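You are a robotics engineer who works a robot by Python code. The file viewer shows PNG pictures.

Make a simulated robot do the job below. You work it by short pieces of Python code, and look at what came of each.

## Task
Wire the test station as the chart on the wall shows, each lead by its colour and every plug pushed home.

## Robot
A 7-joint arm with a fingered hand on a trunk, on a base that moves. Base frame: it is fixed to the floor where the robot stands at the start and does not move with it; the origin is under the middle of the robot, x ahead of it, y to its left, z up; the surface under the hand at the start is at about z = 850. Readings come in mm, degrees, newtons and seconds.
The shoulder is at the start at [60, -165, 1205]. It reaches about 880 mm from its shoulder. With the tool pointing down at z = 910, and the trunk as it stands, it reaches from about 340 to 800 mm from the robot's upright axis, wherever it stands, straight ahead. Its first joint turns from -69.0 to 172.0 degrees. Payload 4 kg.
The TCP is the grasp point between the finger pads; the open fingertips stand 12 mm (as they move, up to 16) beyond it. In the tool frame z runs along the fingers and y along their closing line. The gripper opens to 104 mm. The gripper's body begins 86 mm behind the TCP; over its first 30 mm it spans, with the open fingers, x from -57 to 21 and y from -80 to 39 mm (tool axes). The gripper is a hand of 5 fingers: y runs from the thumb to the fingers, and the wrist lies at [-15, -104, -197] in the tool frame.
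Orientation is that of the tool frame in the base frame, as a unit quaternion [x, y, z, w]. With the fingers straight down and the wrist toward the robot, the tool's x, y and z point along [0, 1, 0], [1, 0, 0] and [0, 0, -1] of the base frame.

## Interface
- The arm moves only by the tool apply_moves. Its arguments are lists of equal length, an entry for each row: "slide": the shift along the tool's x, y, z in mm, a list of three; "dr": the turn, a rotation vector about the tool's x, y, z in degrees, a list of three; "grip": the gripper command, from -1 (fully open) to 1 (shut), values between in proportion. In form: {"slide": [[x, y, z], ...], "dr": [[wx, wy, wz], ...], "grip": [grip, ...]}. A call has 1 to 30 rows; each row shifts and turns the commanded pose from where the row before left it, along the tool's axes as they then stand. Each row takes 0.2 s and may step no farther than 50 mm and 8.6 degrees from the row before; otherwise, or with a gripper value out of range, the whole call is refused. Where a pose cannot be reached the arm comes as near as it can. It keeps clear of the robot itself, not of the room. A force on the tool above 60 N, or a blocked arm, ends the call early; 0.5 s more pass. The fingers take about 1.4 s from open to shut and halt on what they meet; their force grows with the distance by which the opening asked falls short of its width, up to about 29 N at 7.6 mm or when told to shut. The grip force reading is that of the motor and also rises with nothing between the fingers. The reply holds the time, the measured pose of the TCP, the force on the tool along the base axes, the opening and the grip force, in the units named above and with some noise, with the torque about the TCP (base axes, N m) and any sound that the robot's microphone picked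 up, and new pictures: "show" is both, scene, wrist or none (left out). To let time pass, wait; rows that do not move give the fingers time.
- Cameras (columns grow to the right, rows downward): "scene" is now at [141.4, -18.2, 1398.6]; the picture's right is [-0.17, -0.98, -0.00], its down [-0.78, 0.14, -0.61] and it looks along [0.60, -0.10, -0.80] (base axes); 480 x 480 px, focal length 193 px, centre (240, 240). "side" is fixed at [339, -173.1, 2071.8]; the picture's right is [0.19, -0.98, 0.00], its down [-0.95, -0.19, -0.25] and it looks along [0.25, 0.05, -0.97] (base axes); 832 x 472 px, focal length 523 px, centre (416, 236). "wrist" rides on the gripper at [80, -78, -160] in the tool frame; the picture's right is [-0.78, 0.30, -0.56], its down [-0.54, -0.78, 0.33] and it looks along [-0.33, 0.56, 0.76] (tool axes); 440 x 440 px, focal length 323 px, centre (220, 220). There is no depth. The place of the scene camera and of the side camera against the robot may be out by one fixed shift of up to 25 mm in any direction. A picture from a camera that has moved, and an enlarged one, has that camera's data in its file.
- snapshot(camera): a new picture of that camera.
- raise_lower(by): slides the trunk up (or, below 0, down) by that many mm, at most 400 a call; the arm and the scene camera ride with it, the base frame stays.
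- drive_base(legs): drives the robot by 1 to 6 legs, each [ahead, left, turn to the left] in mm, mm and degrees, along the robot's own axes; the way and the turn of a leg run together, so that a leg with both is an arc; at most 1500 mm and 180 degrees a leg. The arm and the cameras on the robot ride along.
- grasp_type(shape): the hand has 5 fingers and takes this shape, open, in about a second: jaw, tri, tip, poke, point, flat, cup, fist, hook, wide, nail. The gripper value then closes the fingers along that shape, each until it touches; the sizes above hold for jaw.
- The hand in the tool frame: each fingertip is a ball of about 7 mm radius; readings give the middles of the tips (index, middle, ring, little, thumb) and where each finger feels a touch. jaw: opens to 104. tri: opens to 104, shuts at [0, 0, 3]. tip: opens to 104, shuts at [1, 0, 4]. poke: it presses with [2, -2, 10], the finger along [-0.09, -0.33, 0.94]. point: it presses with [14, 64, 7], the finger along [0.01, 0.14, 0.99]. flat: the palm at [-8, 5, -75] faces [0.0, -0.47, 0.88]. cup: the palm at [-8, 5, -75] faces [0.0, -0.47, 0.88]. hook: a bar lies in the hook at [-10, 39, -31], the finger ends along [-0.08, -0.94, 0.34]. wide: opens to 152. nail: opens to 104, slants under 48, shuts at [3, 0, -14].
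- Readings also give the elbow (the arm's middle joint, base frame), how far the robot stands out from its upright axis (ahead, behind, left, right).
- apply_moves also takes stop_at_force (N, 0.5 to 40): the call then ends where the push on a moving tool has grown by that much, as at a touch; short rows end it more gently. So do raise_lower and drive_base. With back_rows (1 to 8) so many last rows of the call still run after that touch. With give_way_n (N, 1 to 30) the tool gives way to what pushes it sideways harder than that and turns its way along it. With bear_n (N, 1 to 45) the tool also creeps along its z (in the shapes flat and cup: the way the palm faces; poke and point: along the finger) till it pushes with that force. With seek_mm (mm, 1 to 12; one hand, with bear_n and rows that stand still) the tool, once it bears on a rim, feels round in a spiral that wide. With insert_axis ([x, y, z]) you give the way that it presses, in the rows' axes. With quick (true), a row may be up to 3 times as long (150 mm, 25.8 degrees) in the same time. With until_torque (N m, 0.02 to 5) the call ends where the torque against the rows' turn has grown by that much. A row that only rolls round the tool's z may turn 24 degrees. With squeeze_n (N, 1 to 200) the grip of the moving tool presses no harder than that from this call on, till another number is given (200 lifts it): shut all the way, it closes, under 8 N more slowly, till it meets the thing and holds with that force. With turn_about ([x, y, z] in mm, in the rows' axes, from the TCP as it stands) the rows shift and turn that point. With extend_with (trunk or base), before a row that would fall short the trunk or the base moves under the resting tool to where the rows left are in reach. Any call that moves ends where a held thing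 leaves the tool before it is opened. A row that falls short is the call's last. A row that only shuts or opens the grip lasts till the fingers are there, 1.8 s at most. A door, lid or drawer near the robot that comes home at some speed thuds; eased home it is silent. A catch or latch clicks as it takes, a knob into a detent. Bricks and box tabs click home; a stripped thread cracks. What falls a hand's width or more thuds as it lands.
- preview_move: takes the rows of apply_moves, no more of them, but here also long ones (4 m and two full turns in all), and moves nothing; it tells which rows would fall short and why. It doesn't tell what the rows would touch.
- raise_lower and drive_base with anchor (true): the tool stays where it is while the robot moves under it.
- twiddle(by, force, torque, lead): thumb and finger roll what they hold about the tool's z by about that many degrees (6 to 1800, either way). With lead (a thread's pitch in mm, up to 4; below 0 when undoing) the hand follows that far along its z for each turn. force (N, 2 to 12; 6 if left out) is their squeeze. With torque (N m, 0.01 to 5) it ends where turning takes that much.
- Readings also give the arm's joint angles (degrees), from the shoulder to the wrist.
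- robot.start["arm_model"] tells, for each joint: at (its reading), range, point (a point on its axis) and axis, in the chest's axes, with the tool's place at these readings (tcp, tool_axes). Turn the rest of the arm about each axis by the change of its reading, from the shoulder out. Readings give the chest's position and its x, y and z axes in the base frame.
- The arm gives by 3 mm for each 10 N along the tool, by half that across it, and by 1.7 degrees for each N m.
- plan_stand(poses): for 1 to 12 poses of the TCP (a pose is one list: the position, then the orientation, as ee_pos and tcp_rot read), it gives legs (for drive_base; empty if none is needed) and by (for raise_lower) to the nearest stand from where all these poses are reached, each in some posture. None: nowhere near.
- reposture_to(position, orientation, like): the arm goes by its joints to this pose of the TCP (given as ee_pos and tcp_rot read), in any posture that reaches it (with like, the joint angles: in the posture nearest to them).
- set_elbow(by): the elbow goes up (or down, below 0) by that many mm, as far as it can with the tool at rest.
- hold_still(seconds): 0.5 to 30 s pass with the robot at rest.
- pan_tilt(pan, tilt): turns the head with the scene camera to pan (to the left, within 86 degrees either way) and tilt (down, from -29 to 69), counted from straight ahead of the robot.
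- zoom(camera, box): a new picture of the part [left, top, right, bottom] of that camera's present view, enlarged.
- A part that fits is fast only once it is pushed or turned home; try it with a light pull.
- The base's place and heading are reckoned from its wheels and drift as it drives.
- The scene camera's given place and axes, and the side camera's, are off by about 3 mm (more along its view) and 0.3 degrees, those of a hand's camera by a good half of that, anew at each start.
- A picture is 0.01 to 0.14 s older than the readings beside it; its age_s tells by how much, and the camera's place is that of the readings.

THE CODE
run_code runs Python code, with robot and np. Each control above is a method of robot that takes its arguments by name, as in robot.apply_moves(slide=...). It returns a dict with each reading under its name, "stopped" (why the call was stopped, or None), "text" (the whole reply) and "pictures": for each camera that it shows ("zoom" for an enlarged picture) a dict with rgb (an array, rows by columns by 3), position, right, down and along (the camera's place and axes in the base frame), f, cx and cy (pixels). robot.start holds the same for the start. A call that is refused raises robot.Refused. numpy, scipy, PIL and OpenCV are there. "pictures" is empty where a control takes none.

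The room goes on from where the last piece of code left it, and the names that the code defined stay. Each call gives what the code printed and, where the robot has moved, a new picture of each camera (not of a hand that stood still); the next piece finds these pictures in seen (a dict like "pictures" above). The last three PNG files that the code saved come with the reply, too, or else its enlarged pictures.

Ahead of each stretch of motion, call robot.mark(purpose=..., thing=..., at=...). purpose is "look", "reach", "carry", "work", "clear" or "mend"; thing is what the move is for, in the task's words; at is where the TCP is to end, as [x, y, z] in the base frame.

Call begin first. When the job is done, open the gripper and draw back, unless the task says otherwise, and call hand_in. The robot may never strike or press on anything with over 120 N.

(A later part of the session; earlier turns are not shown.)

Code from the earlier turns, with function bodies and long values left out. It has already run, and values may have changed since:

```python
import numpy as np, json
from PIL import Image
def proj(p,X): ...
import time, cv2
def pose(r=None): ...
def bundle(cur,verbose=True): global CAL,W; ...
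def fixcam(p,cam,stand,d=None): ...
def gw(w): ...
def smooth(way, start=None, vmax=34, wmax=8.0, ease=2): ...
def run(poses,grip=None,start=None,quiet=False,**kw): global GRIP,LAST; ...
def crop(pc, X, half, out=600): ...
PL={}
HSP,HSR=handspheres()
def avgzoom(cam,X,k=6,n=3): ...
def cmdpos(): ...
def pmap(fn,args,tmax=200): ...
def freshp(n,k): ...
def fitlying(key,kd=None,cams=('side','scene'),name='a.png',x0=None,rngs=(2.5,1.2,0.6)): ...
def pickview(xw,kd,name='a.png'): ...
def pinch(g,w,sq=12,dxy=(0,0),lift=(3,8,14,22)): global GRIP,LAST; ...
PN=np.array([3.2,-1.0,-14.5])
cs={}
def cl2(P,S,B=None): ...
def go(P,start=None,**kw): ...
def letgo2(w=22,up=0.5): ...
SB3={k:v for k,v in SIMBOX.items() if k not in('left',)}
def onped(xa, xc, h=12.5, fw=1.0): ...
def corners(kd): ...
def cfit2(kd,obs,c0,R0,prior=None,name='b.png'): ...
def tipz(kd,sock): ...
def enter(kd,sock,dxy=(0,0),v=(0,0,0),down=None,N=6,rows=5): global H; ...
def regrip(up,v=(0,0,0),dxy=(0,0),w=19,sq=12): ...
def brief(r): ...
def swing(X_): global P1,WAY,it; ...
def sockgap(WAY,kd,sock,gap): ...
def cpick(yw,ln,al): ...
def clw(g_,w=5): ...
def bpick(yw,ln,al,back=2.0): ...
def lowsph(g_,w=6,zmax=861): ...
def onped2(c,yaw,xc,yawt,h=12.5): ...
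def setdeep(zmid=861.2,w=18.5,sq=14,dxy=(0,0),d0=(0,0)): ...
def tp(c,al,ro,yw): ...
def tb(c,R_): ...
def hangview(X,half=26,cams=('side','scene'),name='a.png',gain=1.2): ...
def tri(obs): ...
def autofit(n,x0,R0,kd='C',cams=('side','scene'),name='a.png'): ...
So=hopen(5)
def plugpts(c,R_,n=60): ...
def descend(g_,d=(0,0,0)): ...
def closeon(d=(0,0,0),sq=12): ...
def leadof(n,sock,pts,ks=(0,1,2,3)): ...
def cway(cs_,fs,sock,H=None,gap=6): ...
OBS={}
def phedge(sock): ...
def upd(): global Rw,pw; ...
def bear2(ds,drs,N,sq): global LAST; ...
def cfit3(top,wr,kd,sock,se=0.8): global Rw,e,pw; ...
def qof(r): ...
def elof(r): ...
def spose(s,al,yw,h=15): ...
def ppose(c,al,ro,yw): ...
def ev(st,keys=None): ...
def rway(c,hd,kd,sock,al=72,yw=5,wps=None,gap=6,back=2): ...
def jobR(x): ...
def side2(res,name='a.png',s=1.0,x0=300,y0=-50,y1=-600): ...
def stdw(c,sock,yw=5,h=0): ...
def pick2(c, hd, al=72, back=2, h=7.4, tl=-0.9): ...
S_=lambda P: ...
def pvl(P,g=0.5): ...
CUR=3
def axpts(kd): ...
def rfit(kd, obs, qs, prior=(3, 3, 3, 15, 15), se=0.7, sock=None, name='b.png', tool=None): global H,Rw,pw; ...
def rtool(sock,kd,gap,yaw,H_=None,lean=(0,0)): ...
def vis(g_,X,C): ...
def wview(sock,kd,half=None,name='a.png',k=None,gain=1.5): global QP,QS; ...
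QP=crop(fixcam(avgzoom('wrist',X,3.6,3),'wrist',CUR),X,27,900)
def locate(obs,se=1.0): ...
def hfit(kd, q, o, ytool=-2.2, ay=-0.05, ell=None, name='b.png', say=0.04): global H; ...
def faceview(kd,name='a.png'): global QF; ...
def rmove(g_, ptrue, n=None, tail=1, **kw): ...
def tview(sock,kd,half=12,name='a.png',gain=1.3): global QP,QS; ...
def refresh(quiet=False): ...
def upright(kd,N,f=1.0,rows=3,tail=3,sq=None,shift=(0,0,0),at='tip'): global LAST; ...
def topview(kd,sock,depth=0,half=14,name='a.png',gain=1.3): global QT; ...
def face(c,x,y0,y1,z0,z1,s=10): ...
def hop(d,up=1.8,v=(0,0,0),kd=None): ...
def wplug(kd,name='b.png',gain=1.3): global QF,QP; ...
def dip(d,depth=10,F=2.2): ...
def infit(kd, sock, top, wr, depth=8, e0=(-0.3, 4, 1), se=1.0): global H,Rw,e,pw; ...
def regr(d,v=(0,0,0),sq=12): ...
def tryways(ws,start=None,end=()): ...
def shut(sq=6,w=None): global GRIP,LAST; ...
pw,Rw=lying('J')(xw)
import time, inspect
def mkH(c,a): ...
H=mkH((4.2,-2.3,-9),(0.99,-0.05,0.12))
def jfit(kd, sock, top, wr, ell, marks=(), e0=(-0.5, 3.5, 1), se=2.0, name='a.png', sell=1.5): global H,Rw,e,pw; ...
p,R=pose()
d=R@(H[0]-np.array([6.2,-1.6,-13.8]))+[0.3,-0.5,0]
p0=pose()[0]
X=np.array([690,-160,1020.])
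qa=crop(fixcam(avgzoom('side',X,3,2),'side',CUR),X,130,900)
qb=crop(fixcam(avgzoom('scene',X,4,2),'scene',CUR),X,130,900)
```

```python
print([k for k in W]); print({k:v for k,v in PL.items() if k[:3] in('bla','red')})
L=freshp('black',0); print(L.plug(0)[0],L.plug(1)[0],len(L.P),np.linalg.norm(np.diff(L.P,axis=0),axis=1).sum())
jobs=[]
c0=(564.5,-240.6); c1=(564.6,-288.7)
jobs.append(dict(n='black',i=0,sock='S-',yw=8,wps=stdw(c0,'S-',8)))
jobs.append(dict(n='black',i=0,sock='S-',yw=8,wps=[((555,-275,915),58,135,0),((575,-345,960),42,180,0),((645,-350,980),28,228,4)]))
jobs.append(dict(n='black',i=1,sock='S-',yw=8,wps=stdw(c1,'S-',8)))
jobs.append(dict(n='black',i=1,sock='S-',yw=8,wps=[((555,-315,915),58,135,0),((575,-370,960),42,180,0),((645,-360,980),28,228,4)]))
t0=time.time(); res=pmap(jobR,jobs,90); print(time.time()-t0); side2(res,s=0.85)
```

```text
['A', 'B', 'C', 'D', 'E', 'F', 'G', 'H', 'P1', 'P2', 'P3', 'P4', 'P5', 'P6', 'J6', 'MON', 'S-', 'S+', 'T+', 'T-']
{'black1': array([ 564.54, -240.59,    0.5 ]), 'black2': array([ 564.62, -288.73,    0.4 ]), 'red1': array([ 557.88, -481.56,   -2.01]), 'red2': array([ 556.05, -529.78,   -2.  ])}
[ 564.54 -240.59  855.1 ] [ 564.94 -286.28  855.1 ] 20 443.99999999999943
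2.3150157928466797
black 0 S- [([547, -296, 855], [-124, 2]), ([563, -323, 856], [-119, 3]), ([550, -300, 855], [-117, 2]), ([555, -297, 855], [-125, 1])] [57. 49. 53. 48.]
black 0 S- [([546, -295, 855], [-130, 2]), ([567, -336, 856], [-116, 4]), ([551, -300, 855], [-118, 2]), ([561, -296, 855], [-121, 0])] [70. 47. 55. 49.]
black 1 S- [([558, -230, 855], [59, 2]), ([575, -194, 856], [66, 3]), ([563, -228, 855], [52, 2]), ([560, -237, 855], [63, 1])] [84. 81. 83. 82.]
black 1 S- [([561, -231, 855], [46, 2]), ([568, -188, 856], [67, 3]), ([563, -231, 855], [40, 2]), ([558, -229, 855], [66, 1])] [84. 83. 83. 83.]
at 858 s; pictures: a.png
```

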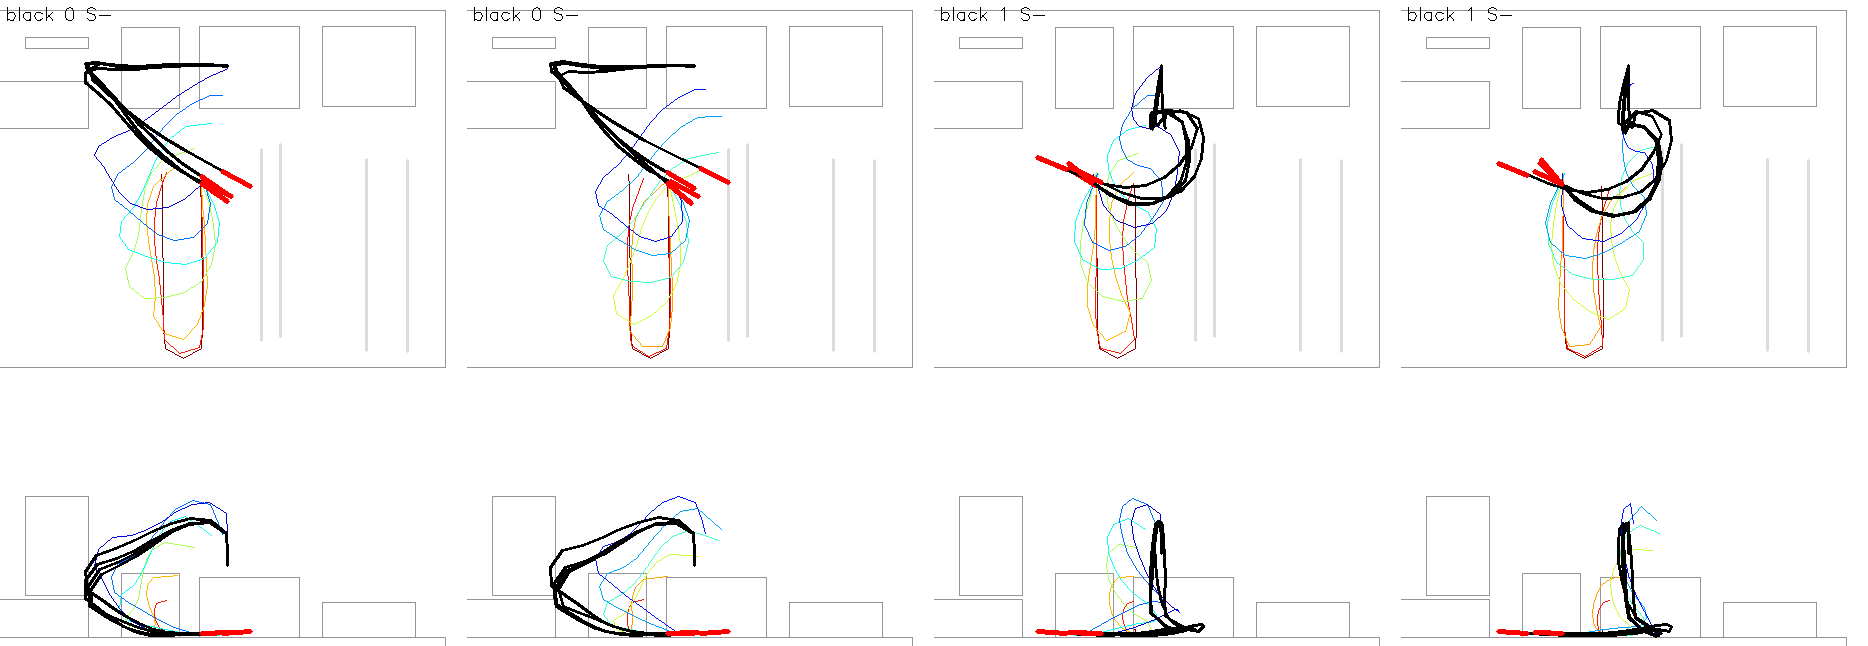

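```python
jobs=[]
c0=(557.9,-481.6); c1=(556,-529.8)
jobs.append(dict(n='red',i=0,sock='S+',yw=10,wps=stdw(c0,'S+',10)))
jobs.append(dict(n='red',i=1,sock='S+',yw=10,wps=stdw(c1,'S+',10)))
jobs.append(dict(n='red',i=0,sock='S+',yw=10,wps=[((575,-490,915),58,135,0),((630,-470,960),42,180,0),((670,-410,980),28,228,6)]))
jobs.append(dict(n='black',i=0,sock='S-',yw=0,wps=[((540,-250,915),58,135,0),((540,-300,960),42,180,0),((620,-320,980),28,228,0)]))
res=pmap(jobR,jobs,90); side2(res,s=0.85)
```

```text
red 0 S+ [([543, -537, 855], [-107, 2]), ([551, -537, 856], [-110, 3]), ([546, -536, 855], [-102, 1]), ([543, -535, 855], [-111, 2])] [85. 85. 84. 84.]
red 1 S+ [([553, -491, 855], [-49, 2]), ([558, -500, 855], [-84, 1]), ([555, -489, 855], [-47, 2]), ([549, -494, 855], [-102, 2])] [99. 95. 98. 99.]
red 0 S+ [([542, -535, 855], [-114, 2]), ([553, -536, 856], [-115, 3]), ([549, -532, 855], [-108, 1]), ([548, -533, 855], [-113, 1])] [90. 89. 87. 87.]
black 0 S- [([547, -297, 855], [-121, 2]), ([559, -319, 856], [-123, 3]), ([549, -298, 855], [-121, 2]), ([556, -297, 855], [-124, 0])] [84. 85. 71. 79.]
at 858 s; pictures: a.png
```

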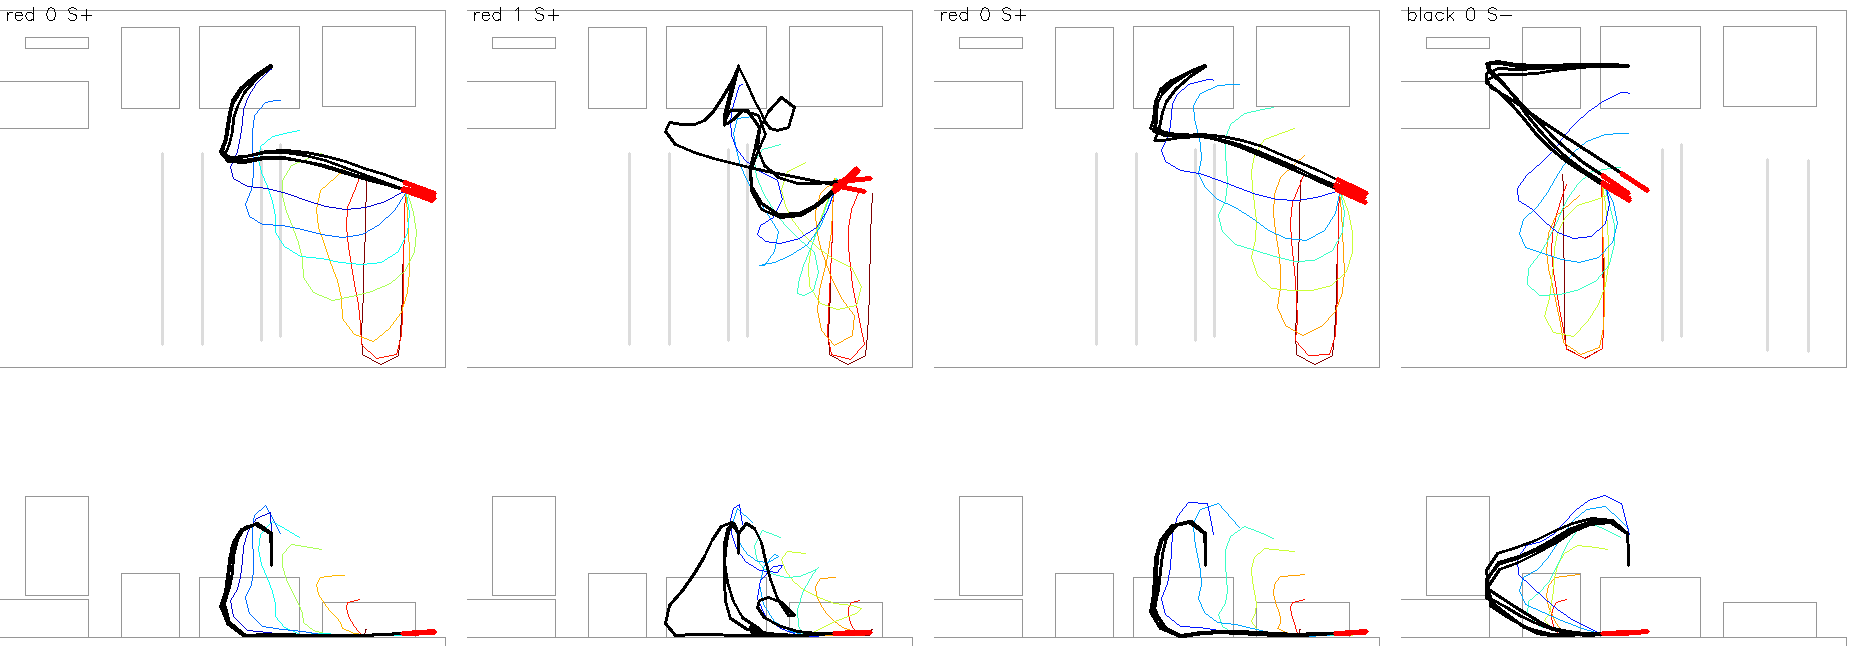

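```python
xw=fitlying('black1','B'); 
p,R=pose(); g=pick2(xw-[-0.5,3.0,0],xw[2],72,2.5); print(g[0])
b=p+R@PN
ws=[[(p-R[:,2]*45+[0,0,10],R),ppose((635,-195,1055),22,-97,14),ppose((590,-220,1020),42,-145,5),ppose((568,-238,950),60,-215,0),(g[0]+[0,0,42],g[1]),(g[0]+[0,0,26],g[1])],
    [(p-R[:,2]*45+[0,0,12],R),ppose((630,-190,1060),24,-100,14),ppose((580,-215,1030),46,-150,5),ppose((562,-236,960),62,-220,0),(g[0]+[0,0,42],g[1]),(g[0]+[0,0,26],g[1])]]
OBS['pink']=np.array([[685,-228,z] for z in range(925,996,5)]+[[684,-228+y,995-y*0.15] for y in range(0,120,5)])
tryways(ws)
```

```text
black1 [ 564.21 -240.48    0.25] was [ 564.54 -240.59    0.5 ] fit 0.87
[ 564.22 -244.9   843.14]
0 30 {} every row is in reach
1 30 {} every row is in reach
at 858 s; pictures: scene, wrist, side, a.png
```

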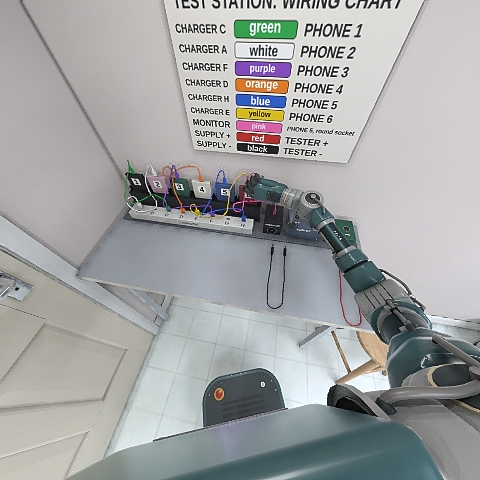

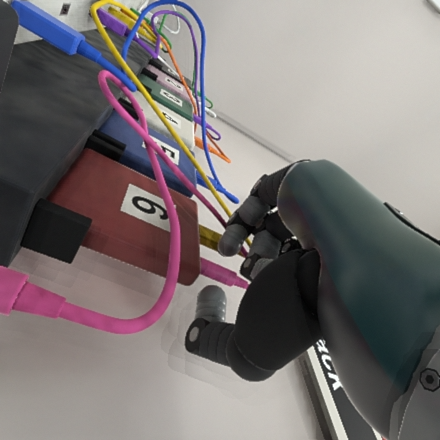

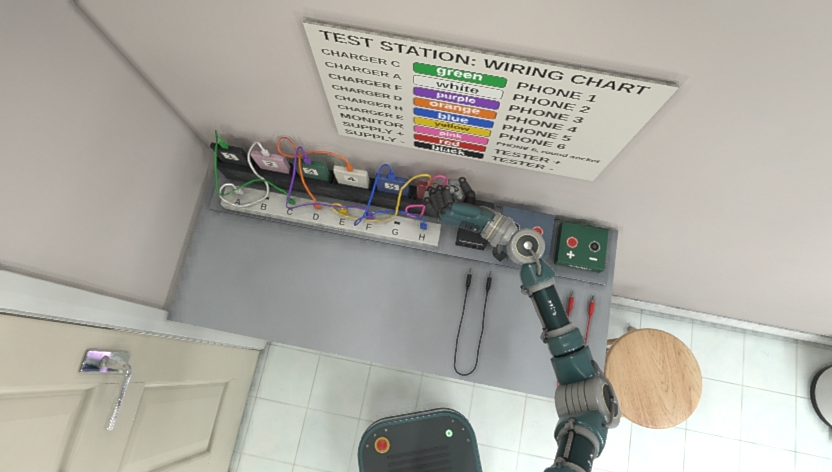

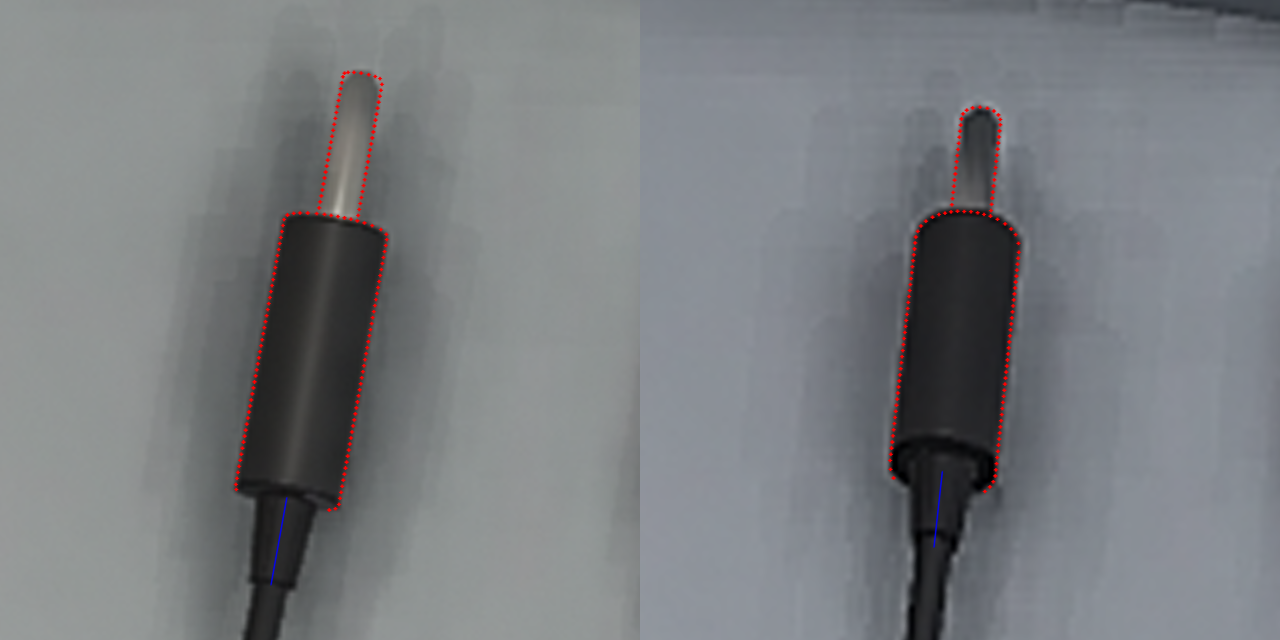

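```python
P=smooth(ws[0]); 
robot.mark(purpose='reach',thing='black lead, first plug',at=g[0].round().tolist())
r=go(P+[P[-1]],grip=gw(21))
refresh(); xw2=fitlying('black1','B',cams=('wrist',),x0=xw-[-0.5,3,0],name='b.png'); pickview(xw2,'B')
```

```text
t 865.8 p [563.6, -246.6, 865.9] F [0.3, 1.1, -0.1] T [-0.03, -0.02, 0.02] w 20.6 ff 0.1 q [79, 30, -114, 92, -118, 100, 7] el [460, -416, 1207]
   > joints allow a turn about the tool's z of: [190.0, -80.0]
   tips [2.7, 18.8, -13.9] [1.6, -19.0, -15.7]
   err [-0.62 -1.7  -3.24] [0.01 0.06 0.24]
pose moved [ 0.5 -0.   0.9] [0.1  0.03 0.04]
black1 [ 564.71 -243.26    0.31] was [ 564.71 -243.48    0.25] fit 0.83
at 866 s; pictures: scene, wrist, side, b.png, a.png
```

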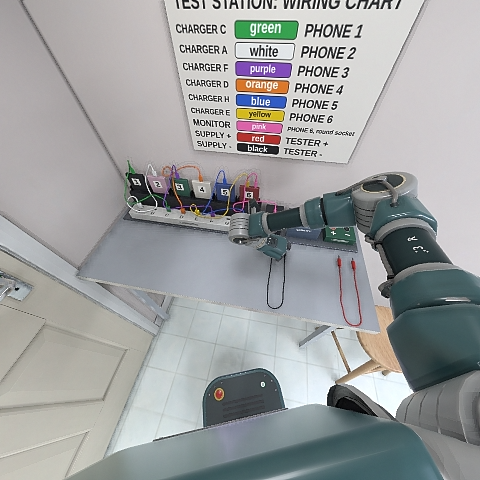

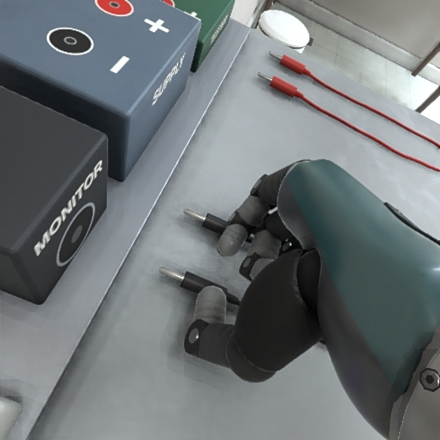

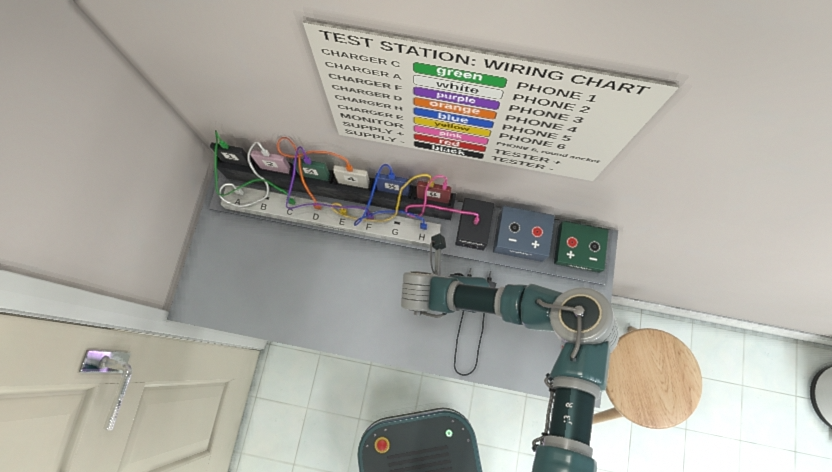

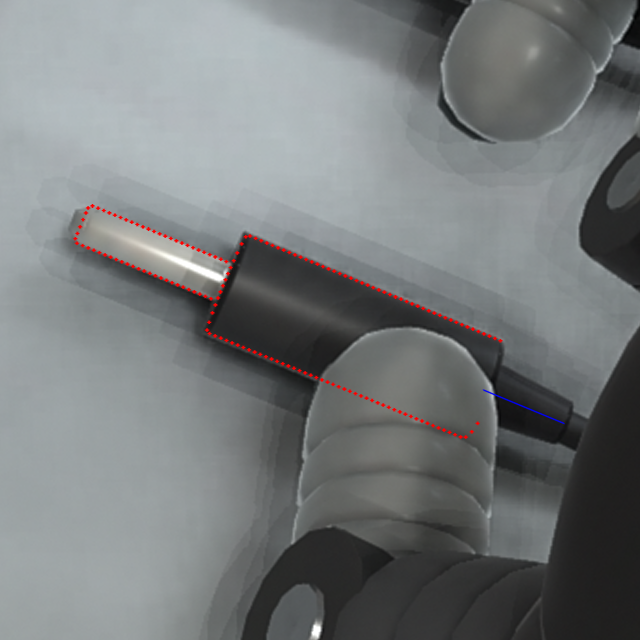

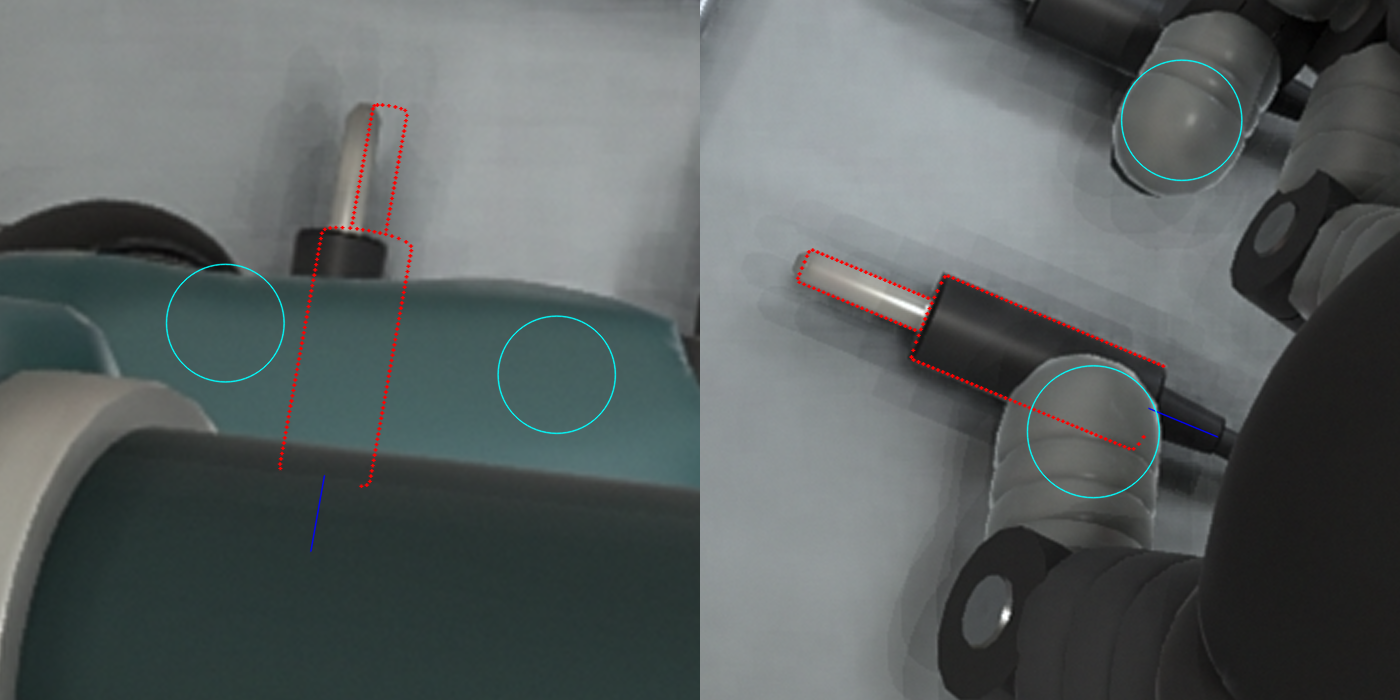

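```python
xw=xw2; g=pick2(xw,xw[2],72,2.5)
robot.mark(purpose='reach',thing='black lead, first plug',at=g[0].round().tolist())
p,R=pinch(g,21,sq=6,lift=None); pc=cmdpos()
robot.mark(purpose='carry',thing='black lead, first plug to SUPPLY -',at=[700,-318,955])
r=run([(pc+[0,0,h],R) for h in (0,3,9,17,25)],start=(pc,R),squeeze_n=10)
refresh(); H=mkH((5.2,-2.3,-10),(0.955,-0.04,0.29)); upd(); wplug('B')
```

```text
t 867.9 p [564.6, -243.2, 844.5] F [-0.7, 0.2, 0.7] T [-0.05, 0.02, 0.02] w 20.7 ff 0.1 q [77, 28, -115, 89, -119, 98, 7] el [456, -410, 1195]
   > joints allow a turn about the tool's z of: [190.0, -80.0]
   > stopped in row 8: the force on the tool changed by as much as was asked; the commanded pose now lies on the row's line, as far along as the tool got
   tips [2.7, 18.8, -13.9] [2.8, -19.0, -14.8]
   err [0.38 1.49 3.86] [0.12 0.17 0.2 ]
t 869.8 p [564.6, -245.5, 842.9] F [-0.2, 0.6, 2.6] T [-0.01, -0.01, -0.01] w 6.4 ff 3.2 q [77, 28, -115, 89, -118, 98, 8] el [458, -408, 1194]
   > mean force: [0.13, 0.27, 2.11]
   > touch: [[1.2, 5.1, -11.9], -, -, -, [1.9, -7.4, -13.8]]
   > joints allow a turn about the tool's z of: [190.0, -80.0]
   tips [4.6, 8.7, -12.7] [2.6, -12.8, -15.5]
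t 871.4 p [564.5, -245.6, 867.7] F [0.0, 0.0, -0.6] T [-0.01, 0.01, 0.01] w 5.0 ff 4.3 q [79, 29, -114, 92, -117, 100, 8] el [460, -418, 1209]
   > touch: [[3.6, 2.9, -11.7], -, -, -, [1.2, -7.4, -13.7]]
   > joints allow a turn about the tool's z of: [190.0, -80.0]
   tips [4.0, 8.5, -13.4] [3.3, -12.5, -14.5]
   err [-0.81 -0.21  0.31] [0. 0. 0.]
pose moved [-0.7  0.4 -0.5] [ 0.11 -0.09  0.19]
at 871 s; pictures: scene, wrist, side, b.png
```

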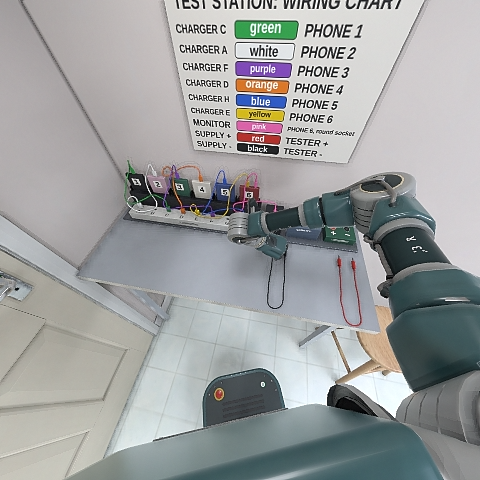

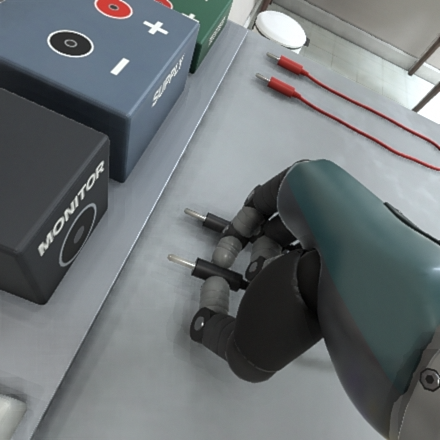

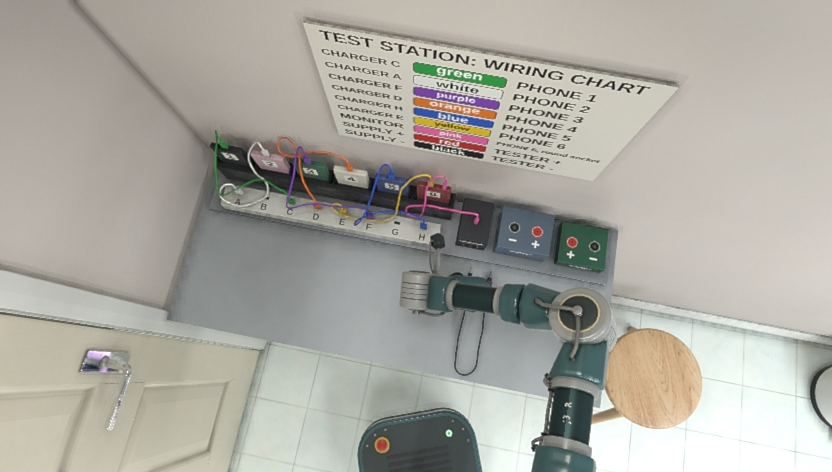

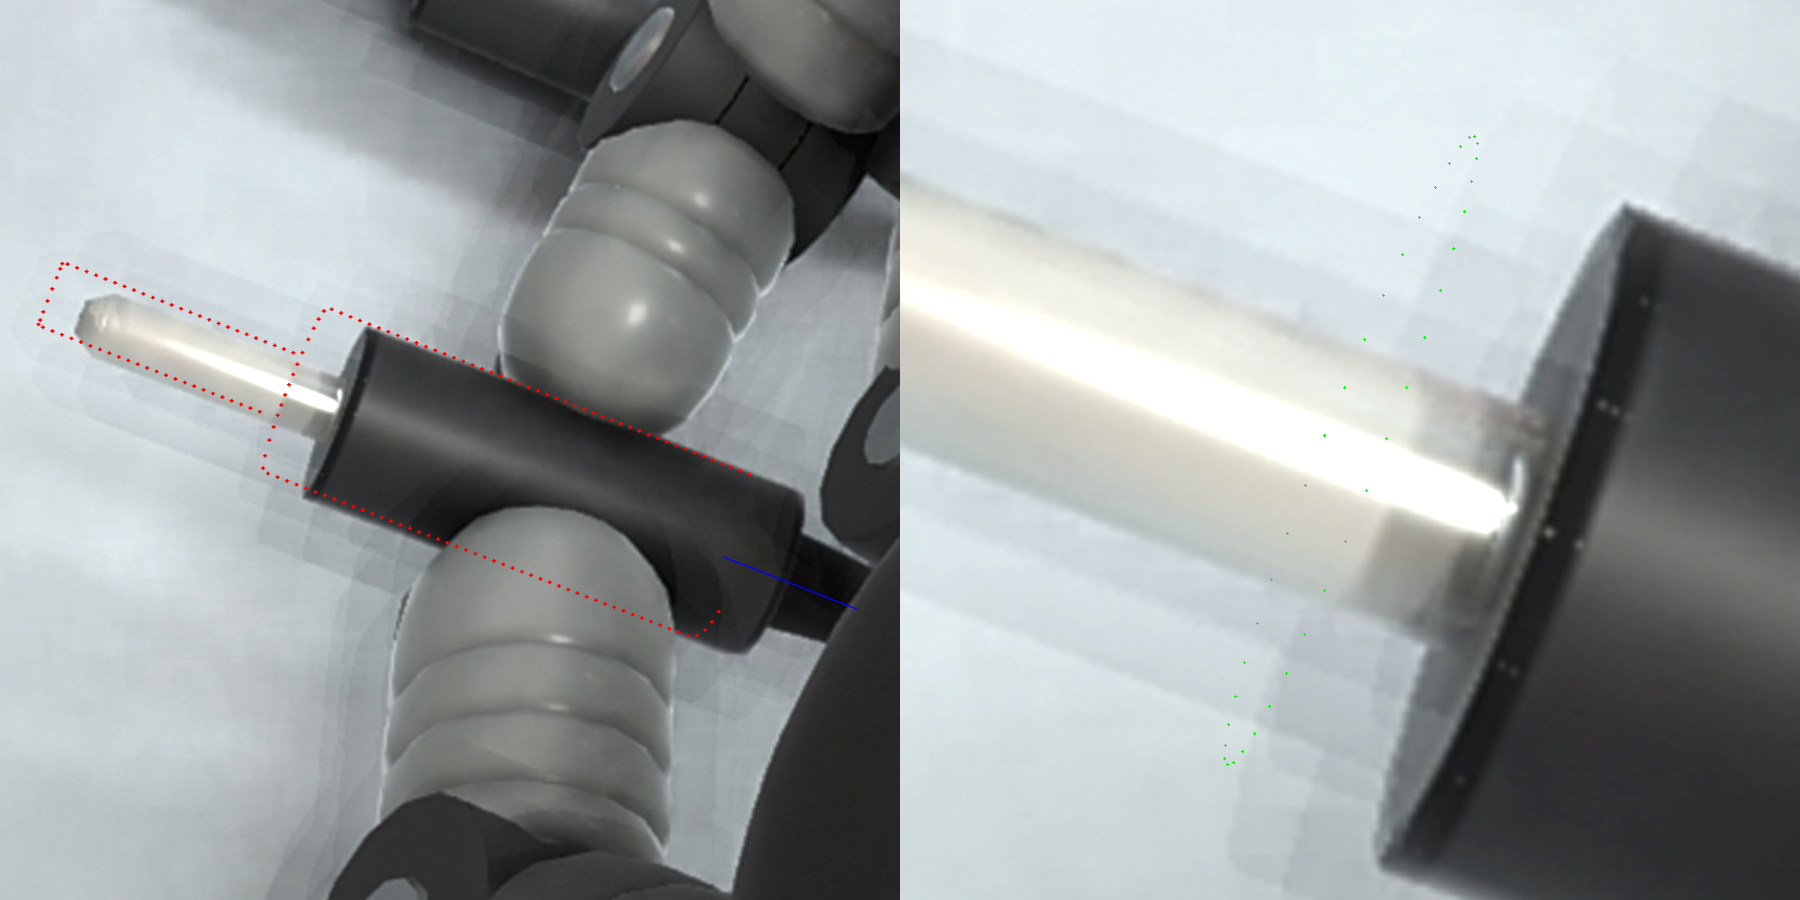

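```python
hfit('B',QP,dict(tip=(76,318),front=(338,411),rear=(768,573)),ytool=-2.2,ell=6.0,say=0.1)
def sockview(n,cams=('side','scene','wrist'),half=14,e_=(0,0,0),name='a.png'):
    o=[]; t=np.linspace(0,2*np.pi,40)
    for cam in cams:
        X=W[n]-(np.array(e_) if cam=='wrist' else 0); q=crop(fixcam(avgzoom(cam,X,6,4),cam,CUR),X,half,600); im=cv2.convertScaleAbs(q['rgb'],alpha=1.4); cs['s'+cam]=q
        for r_ in (2.4,6): 
            for u in proj(q,X+np.c_[np.cos(t),np.sin(t),0*t]*r_): cv2.circle(im,tuple(map(int,u)),1,(0,255,0),-1)
        o.append(im)
    Image.fromarray(np.hstack(o)).save(name)
sockview('S-',cams=('side','wrist'),e_=(-0.5,2.8,0)); sockview('S+',cams=('side',),name='c.png')
```

```text
H [  2.64  -2.51 -11.2 ] [ 0.95 -0.06  0.3 ] face angle 5.7 res [ 0.8 -0.3 -0.4  0.7 -0.2 -0.6 -0.8 -0.1 -0.2]
at 871 s; pictures: b.png, a.png, c.png
```

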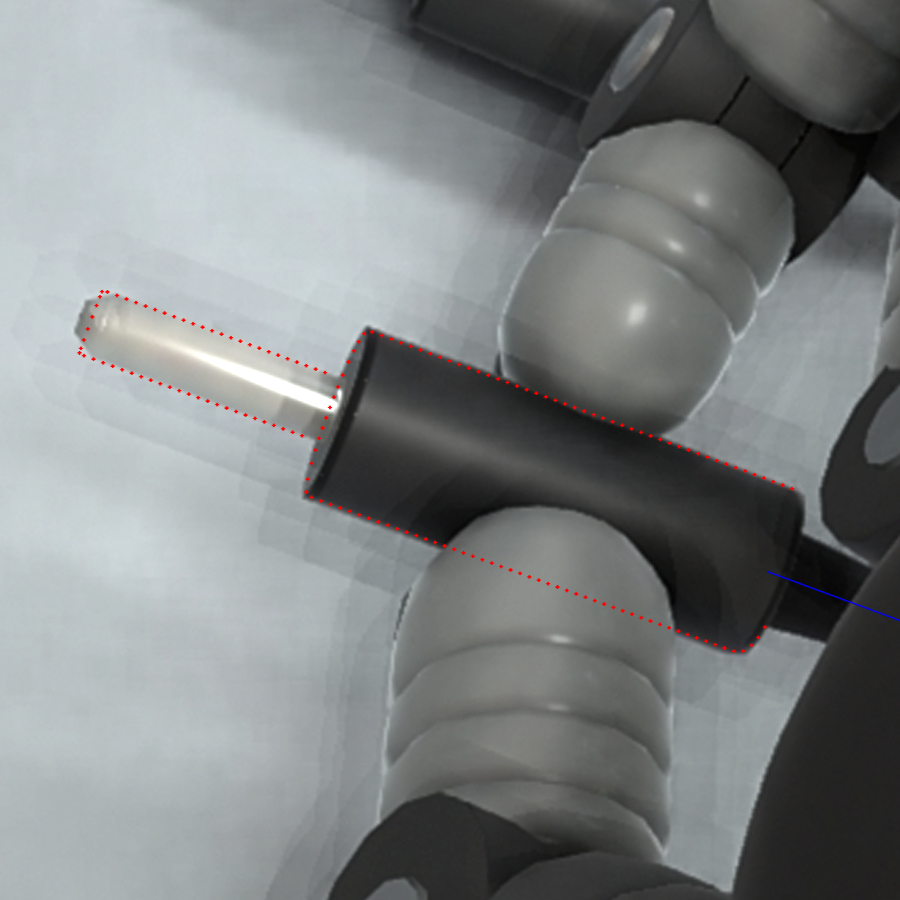

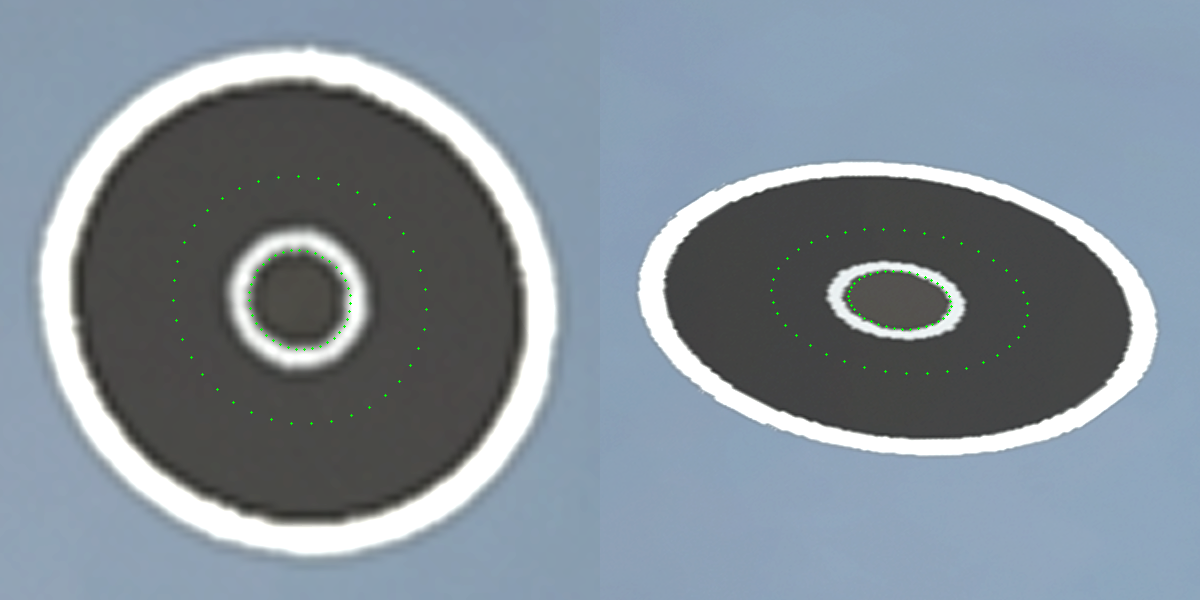

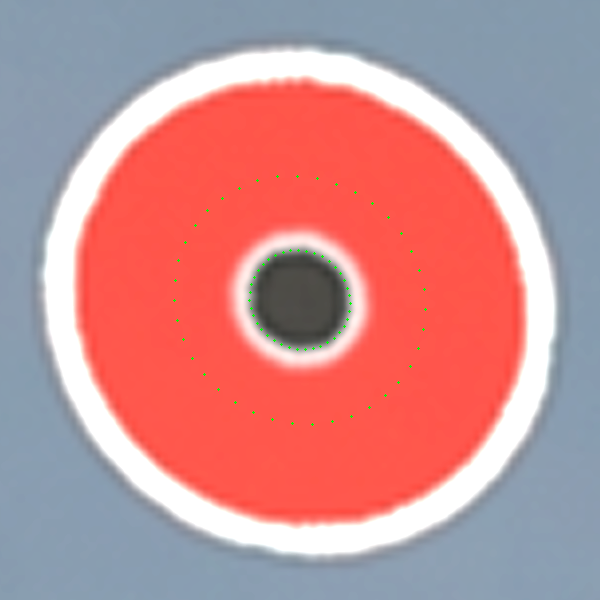

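```python
e=np.array([-1.2,2.8,0.6]); yw=6; gE=rtool('S-','B',4.5,yw); gE=(gE[0]-e,gE[1]); c=pw
way=[tp((556,-258,912),58,135,0),tp((570,-305,960),43,180,0),tp((635,-322,982),28,228,3),(gE[0]+[-12,0,14],gE[1]),gE]
P=smooth(way,vmax=26); print(len(P),cl2(P[2:],HSP,SB3),cl2([rtool('S-','B',-16,yw)],So,SB3))
robot.mark(purpose='carry',thing='black lead, first plug to SUPPLY -',at=gE[0].round().tolist())
r=go(P+[P[-1]])
refresh(); upd(); wplug('B'); K=axpts('B'); tip=pw+Rw[:,0]*K['tip']+e-W['S-']; print(tip); topview('B','S-',-tip[2])
```

```text
27 {} {'mon': (12.6, 0, [3, 47, -38]), 'sup': (4.9, 0, [2, -44, -18])}
t 877.1 p [706.0, -317.7, 953.8] F [0.3, 1.3, -0.1] T [-0.03, 0.0, 0.0] w 4.1 ff 3.9 q [17, 63, -38, 94, -158, -4, 142] el [295, -634, 1116]
   > touch: [[2.5, 3.1, -12.1], -, -, -, [2.7, -7.3, -13.1]]
   > joints allow a turn about the tool's z of: [150.0, -200.0]
   tips [4.0, 8.5, -13.4] [3.9, -13.0, -15.3]
   err [ 1.31 -1.02 -0.09] [ 0.06 -0.15  0.22]
pose moved [0.  0.2 0.4] [-0.14  0.02 -0.1 ]
[ 1.43 -0.84  4.74]
at 877 s; pictures: scene, wrist, side, b.png, a.png
```

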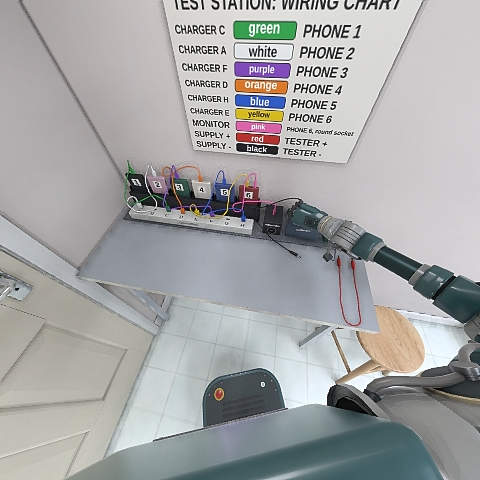

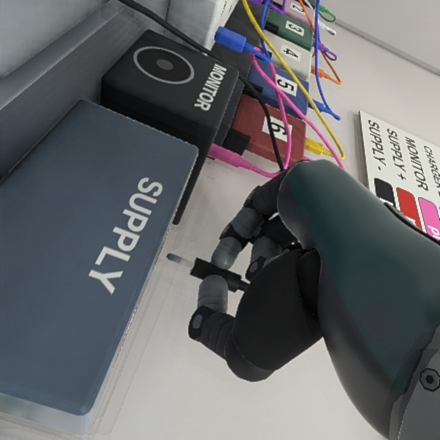

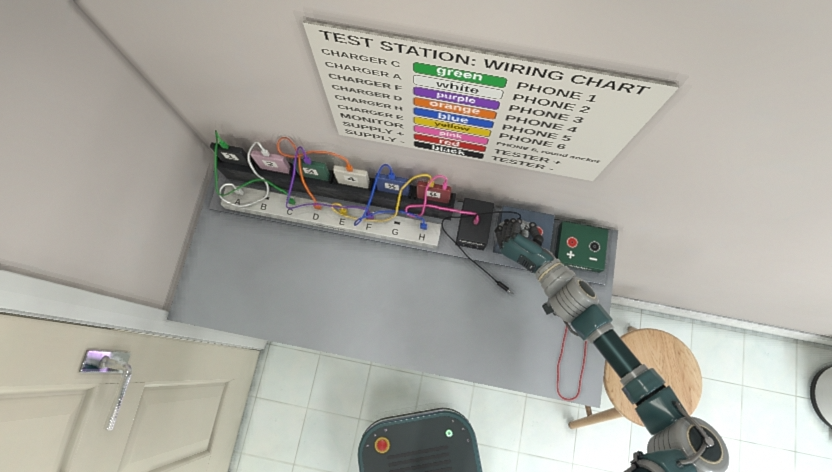

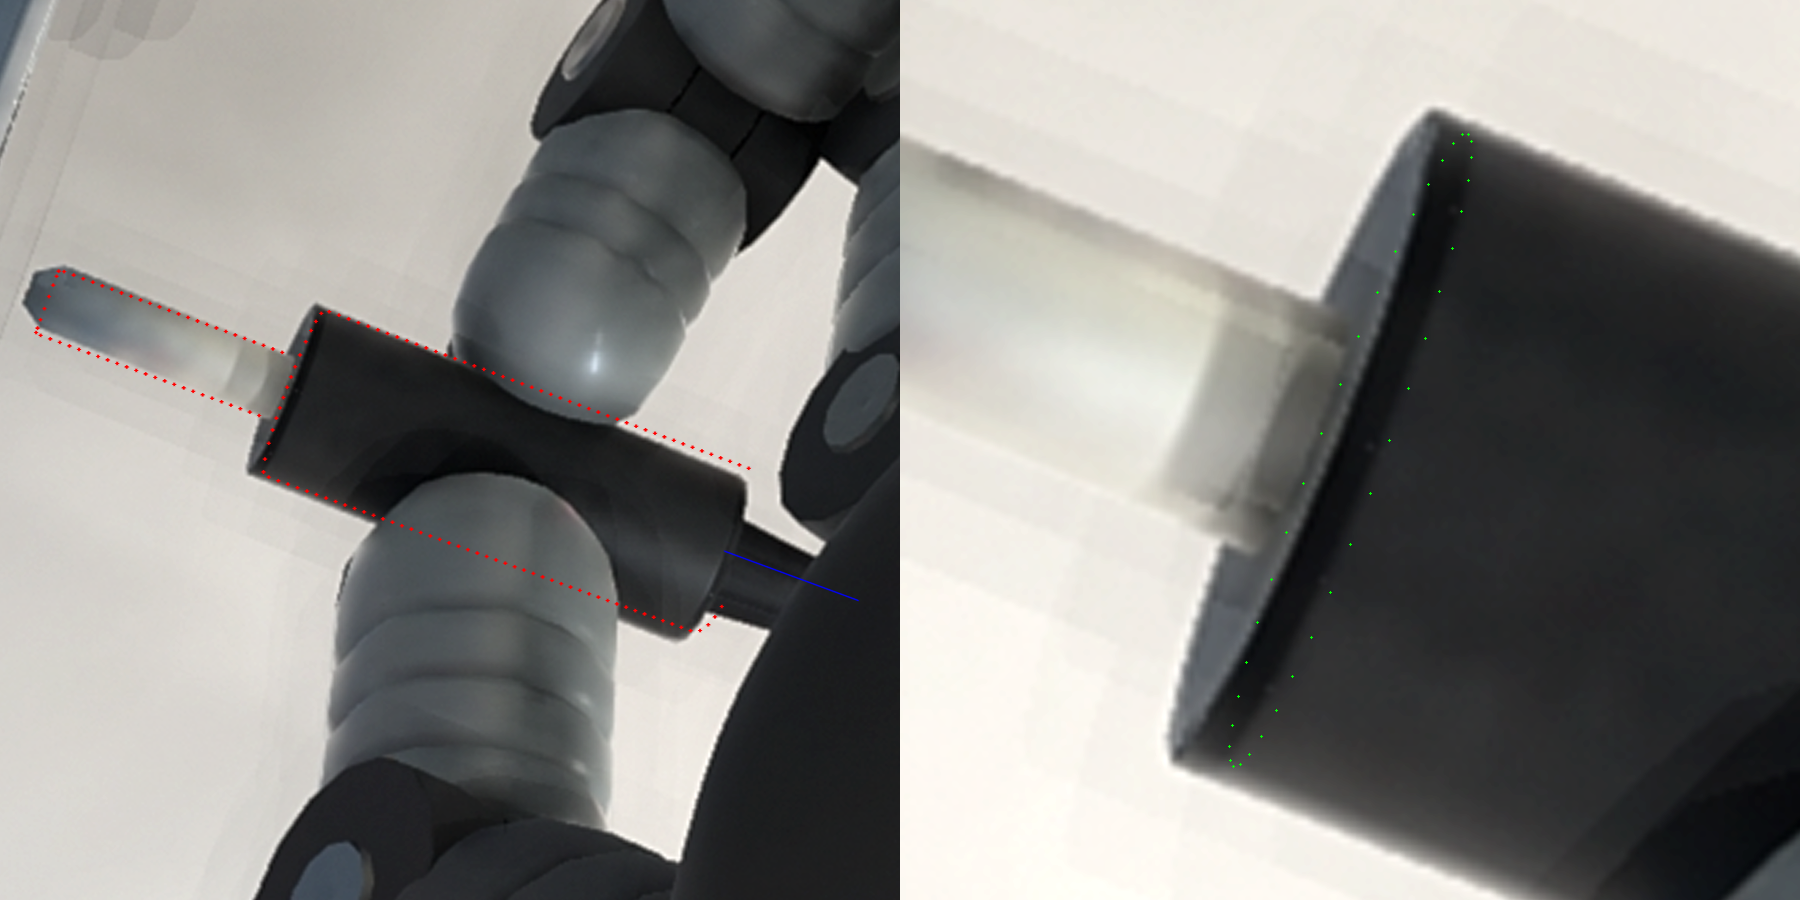

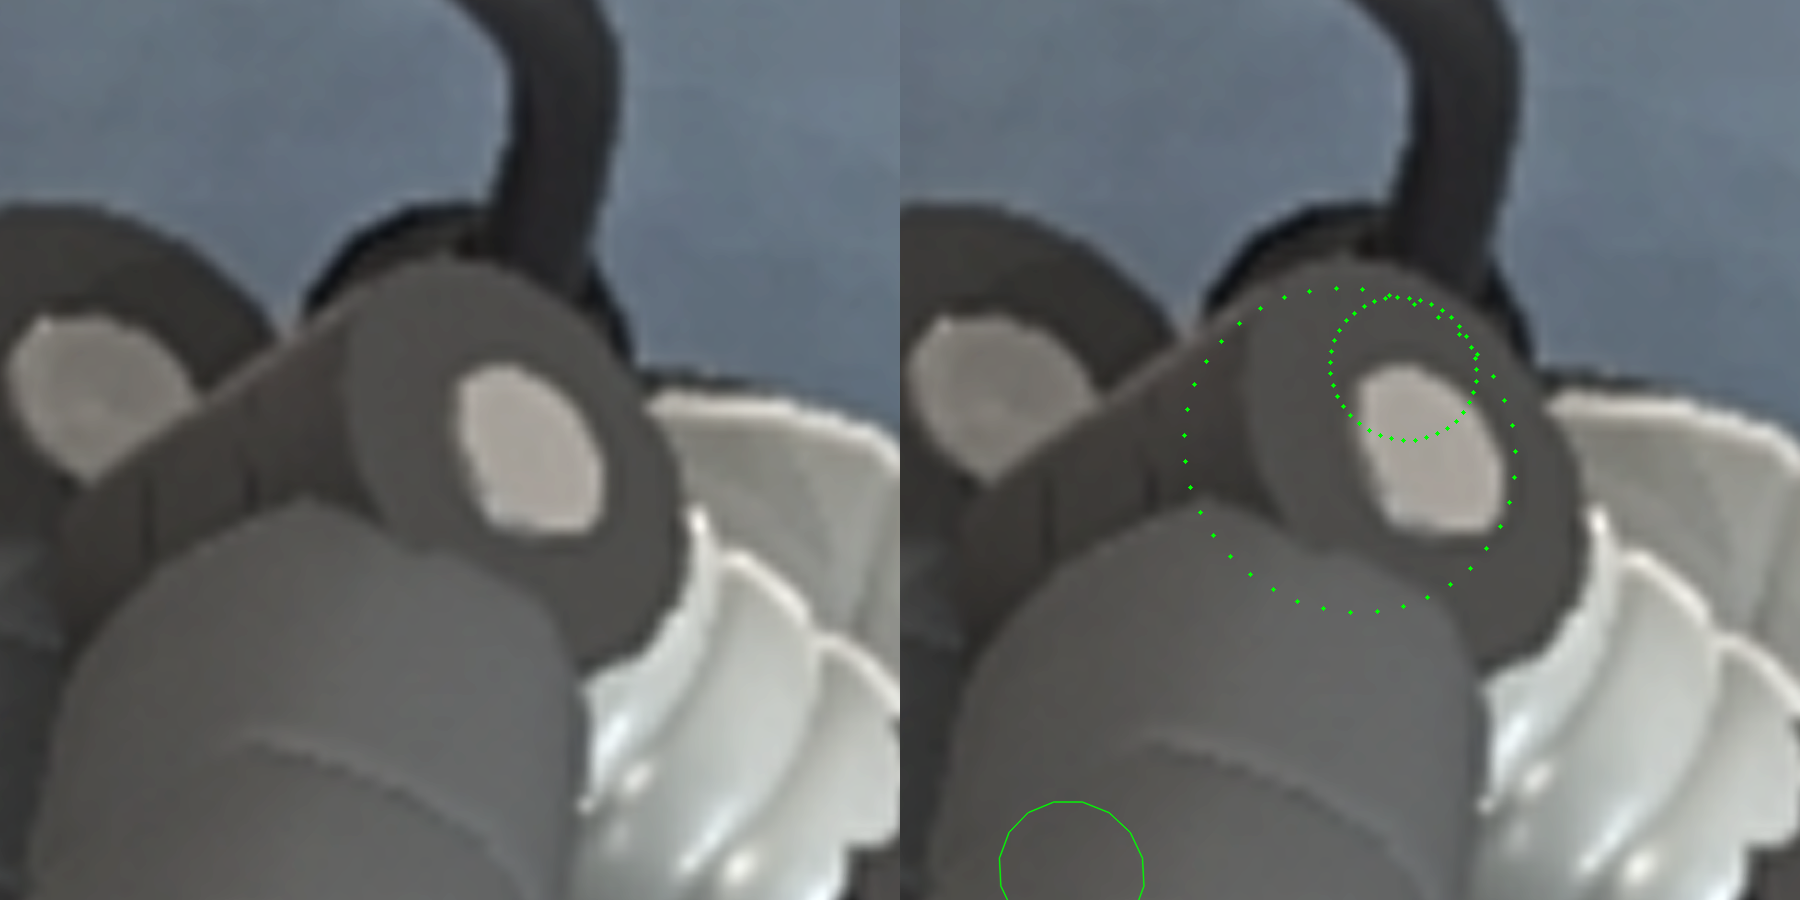

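```python
hfit('B',QP,dict(tip=(28,293),front=(283,388),rear=(713,562)),ytool=-2.4,ell=7.0,say=0.1)
X=W['S-']-e+[0,0,2]; QS=crop(fixcam(avgzoom('wrist',X,6,6),'wrist',CUR),X,15,1200); im=cv2.convertScaleAbs(QS['rgb'],alpha=1.4); t=np.linspace(0,2*np.pi,30)
for r_ in (3.3,12.3):
    for u in proj(QS,W['S-']-e+np.c_[np.cos(t),np.sin(t),0*t]*r_): cv2.circle(im,tuple(map(int,u)),2,(0,255,0),-1)
Image.fromarray(im).save('a.png'); print(QS['position'])
```

```text
H [  2.88  -2.78 -10.46] [ 0.96 -0.04  0.29] face angle 5.6 res [ 0.1 -0.5  0.9  1.9 -0.8 -0.9 -0.9  0.1 -0.9]
[ 534.79 -416.06  922.05]
at 877 s; pictures: b.png, a.png
```

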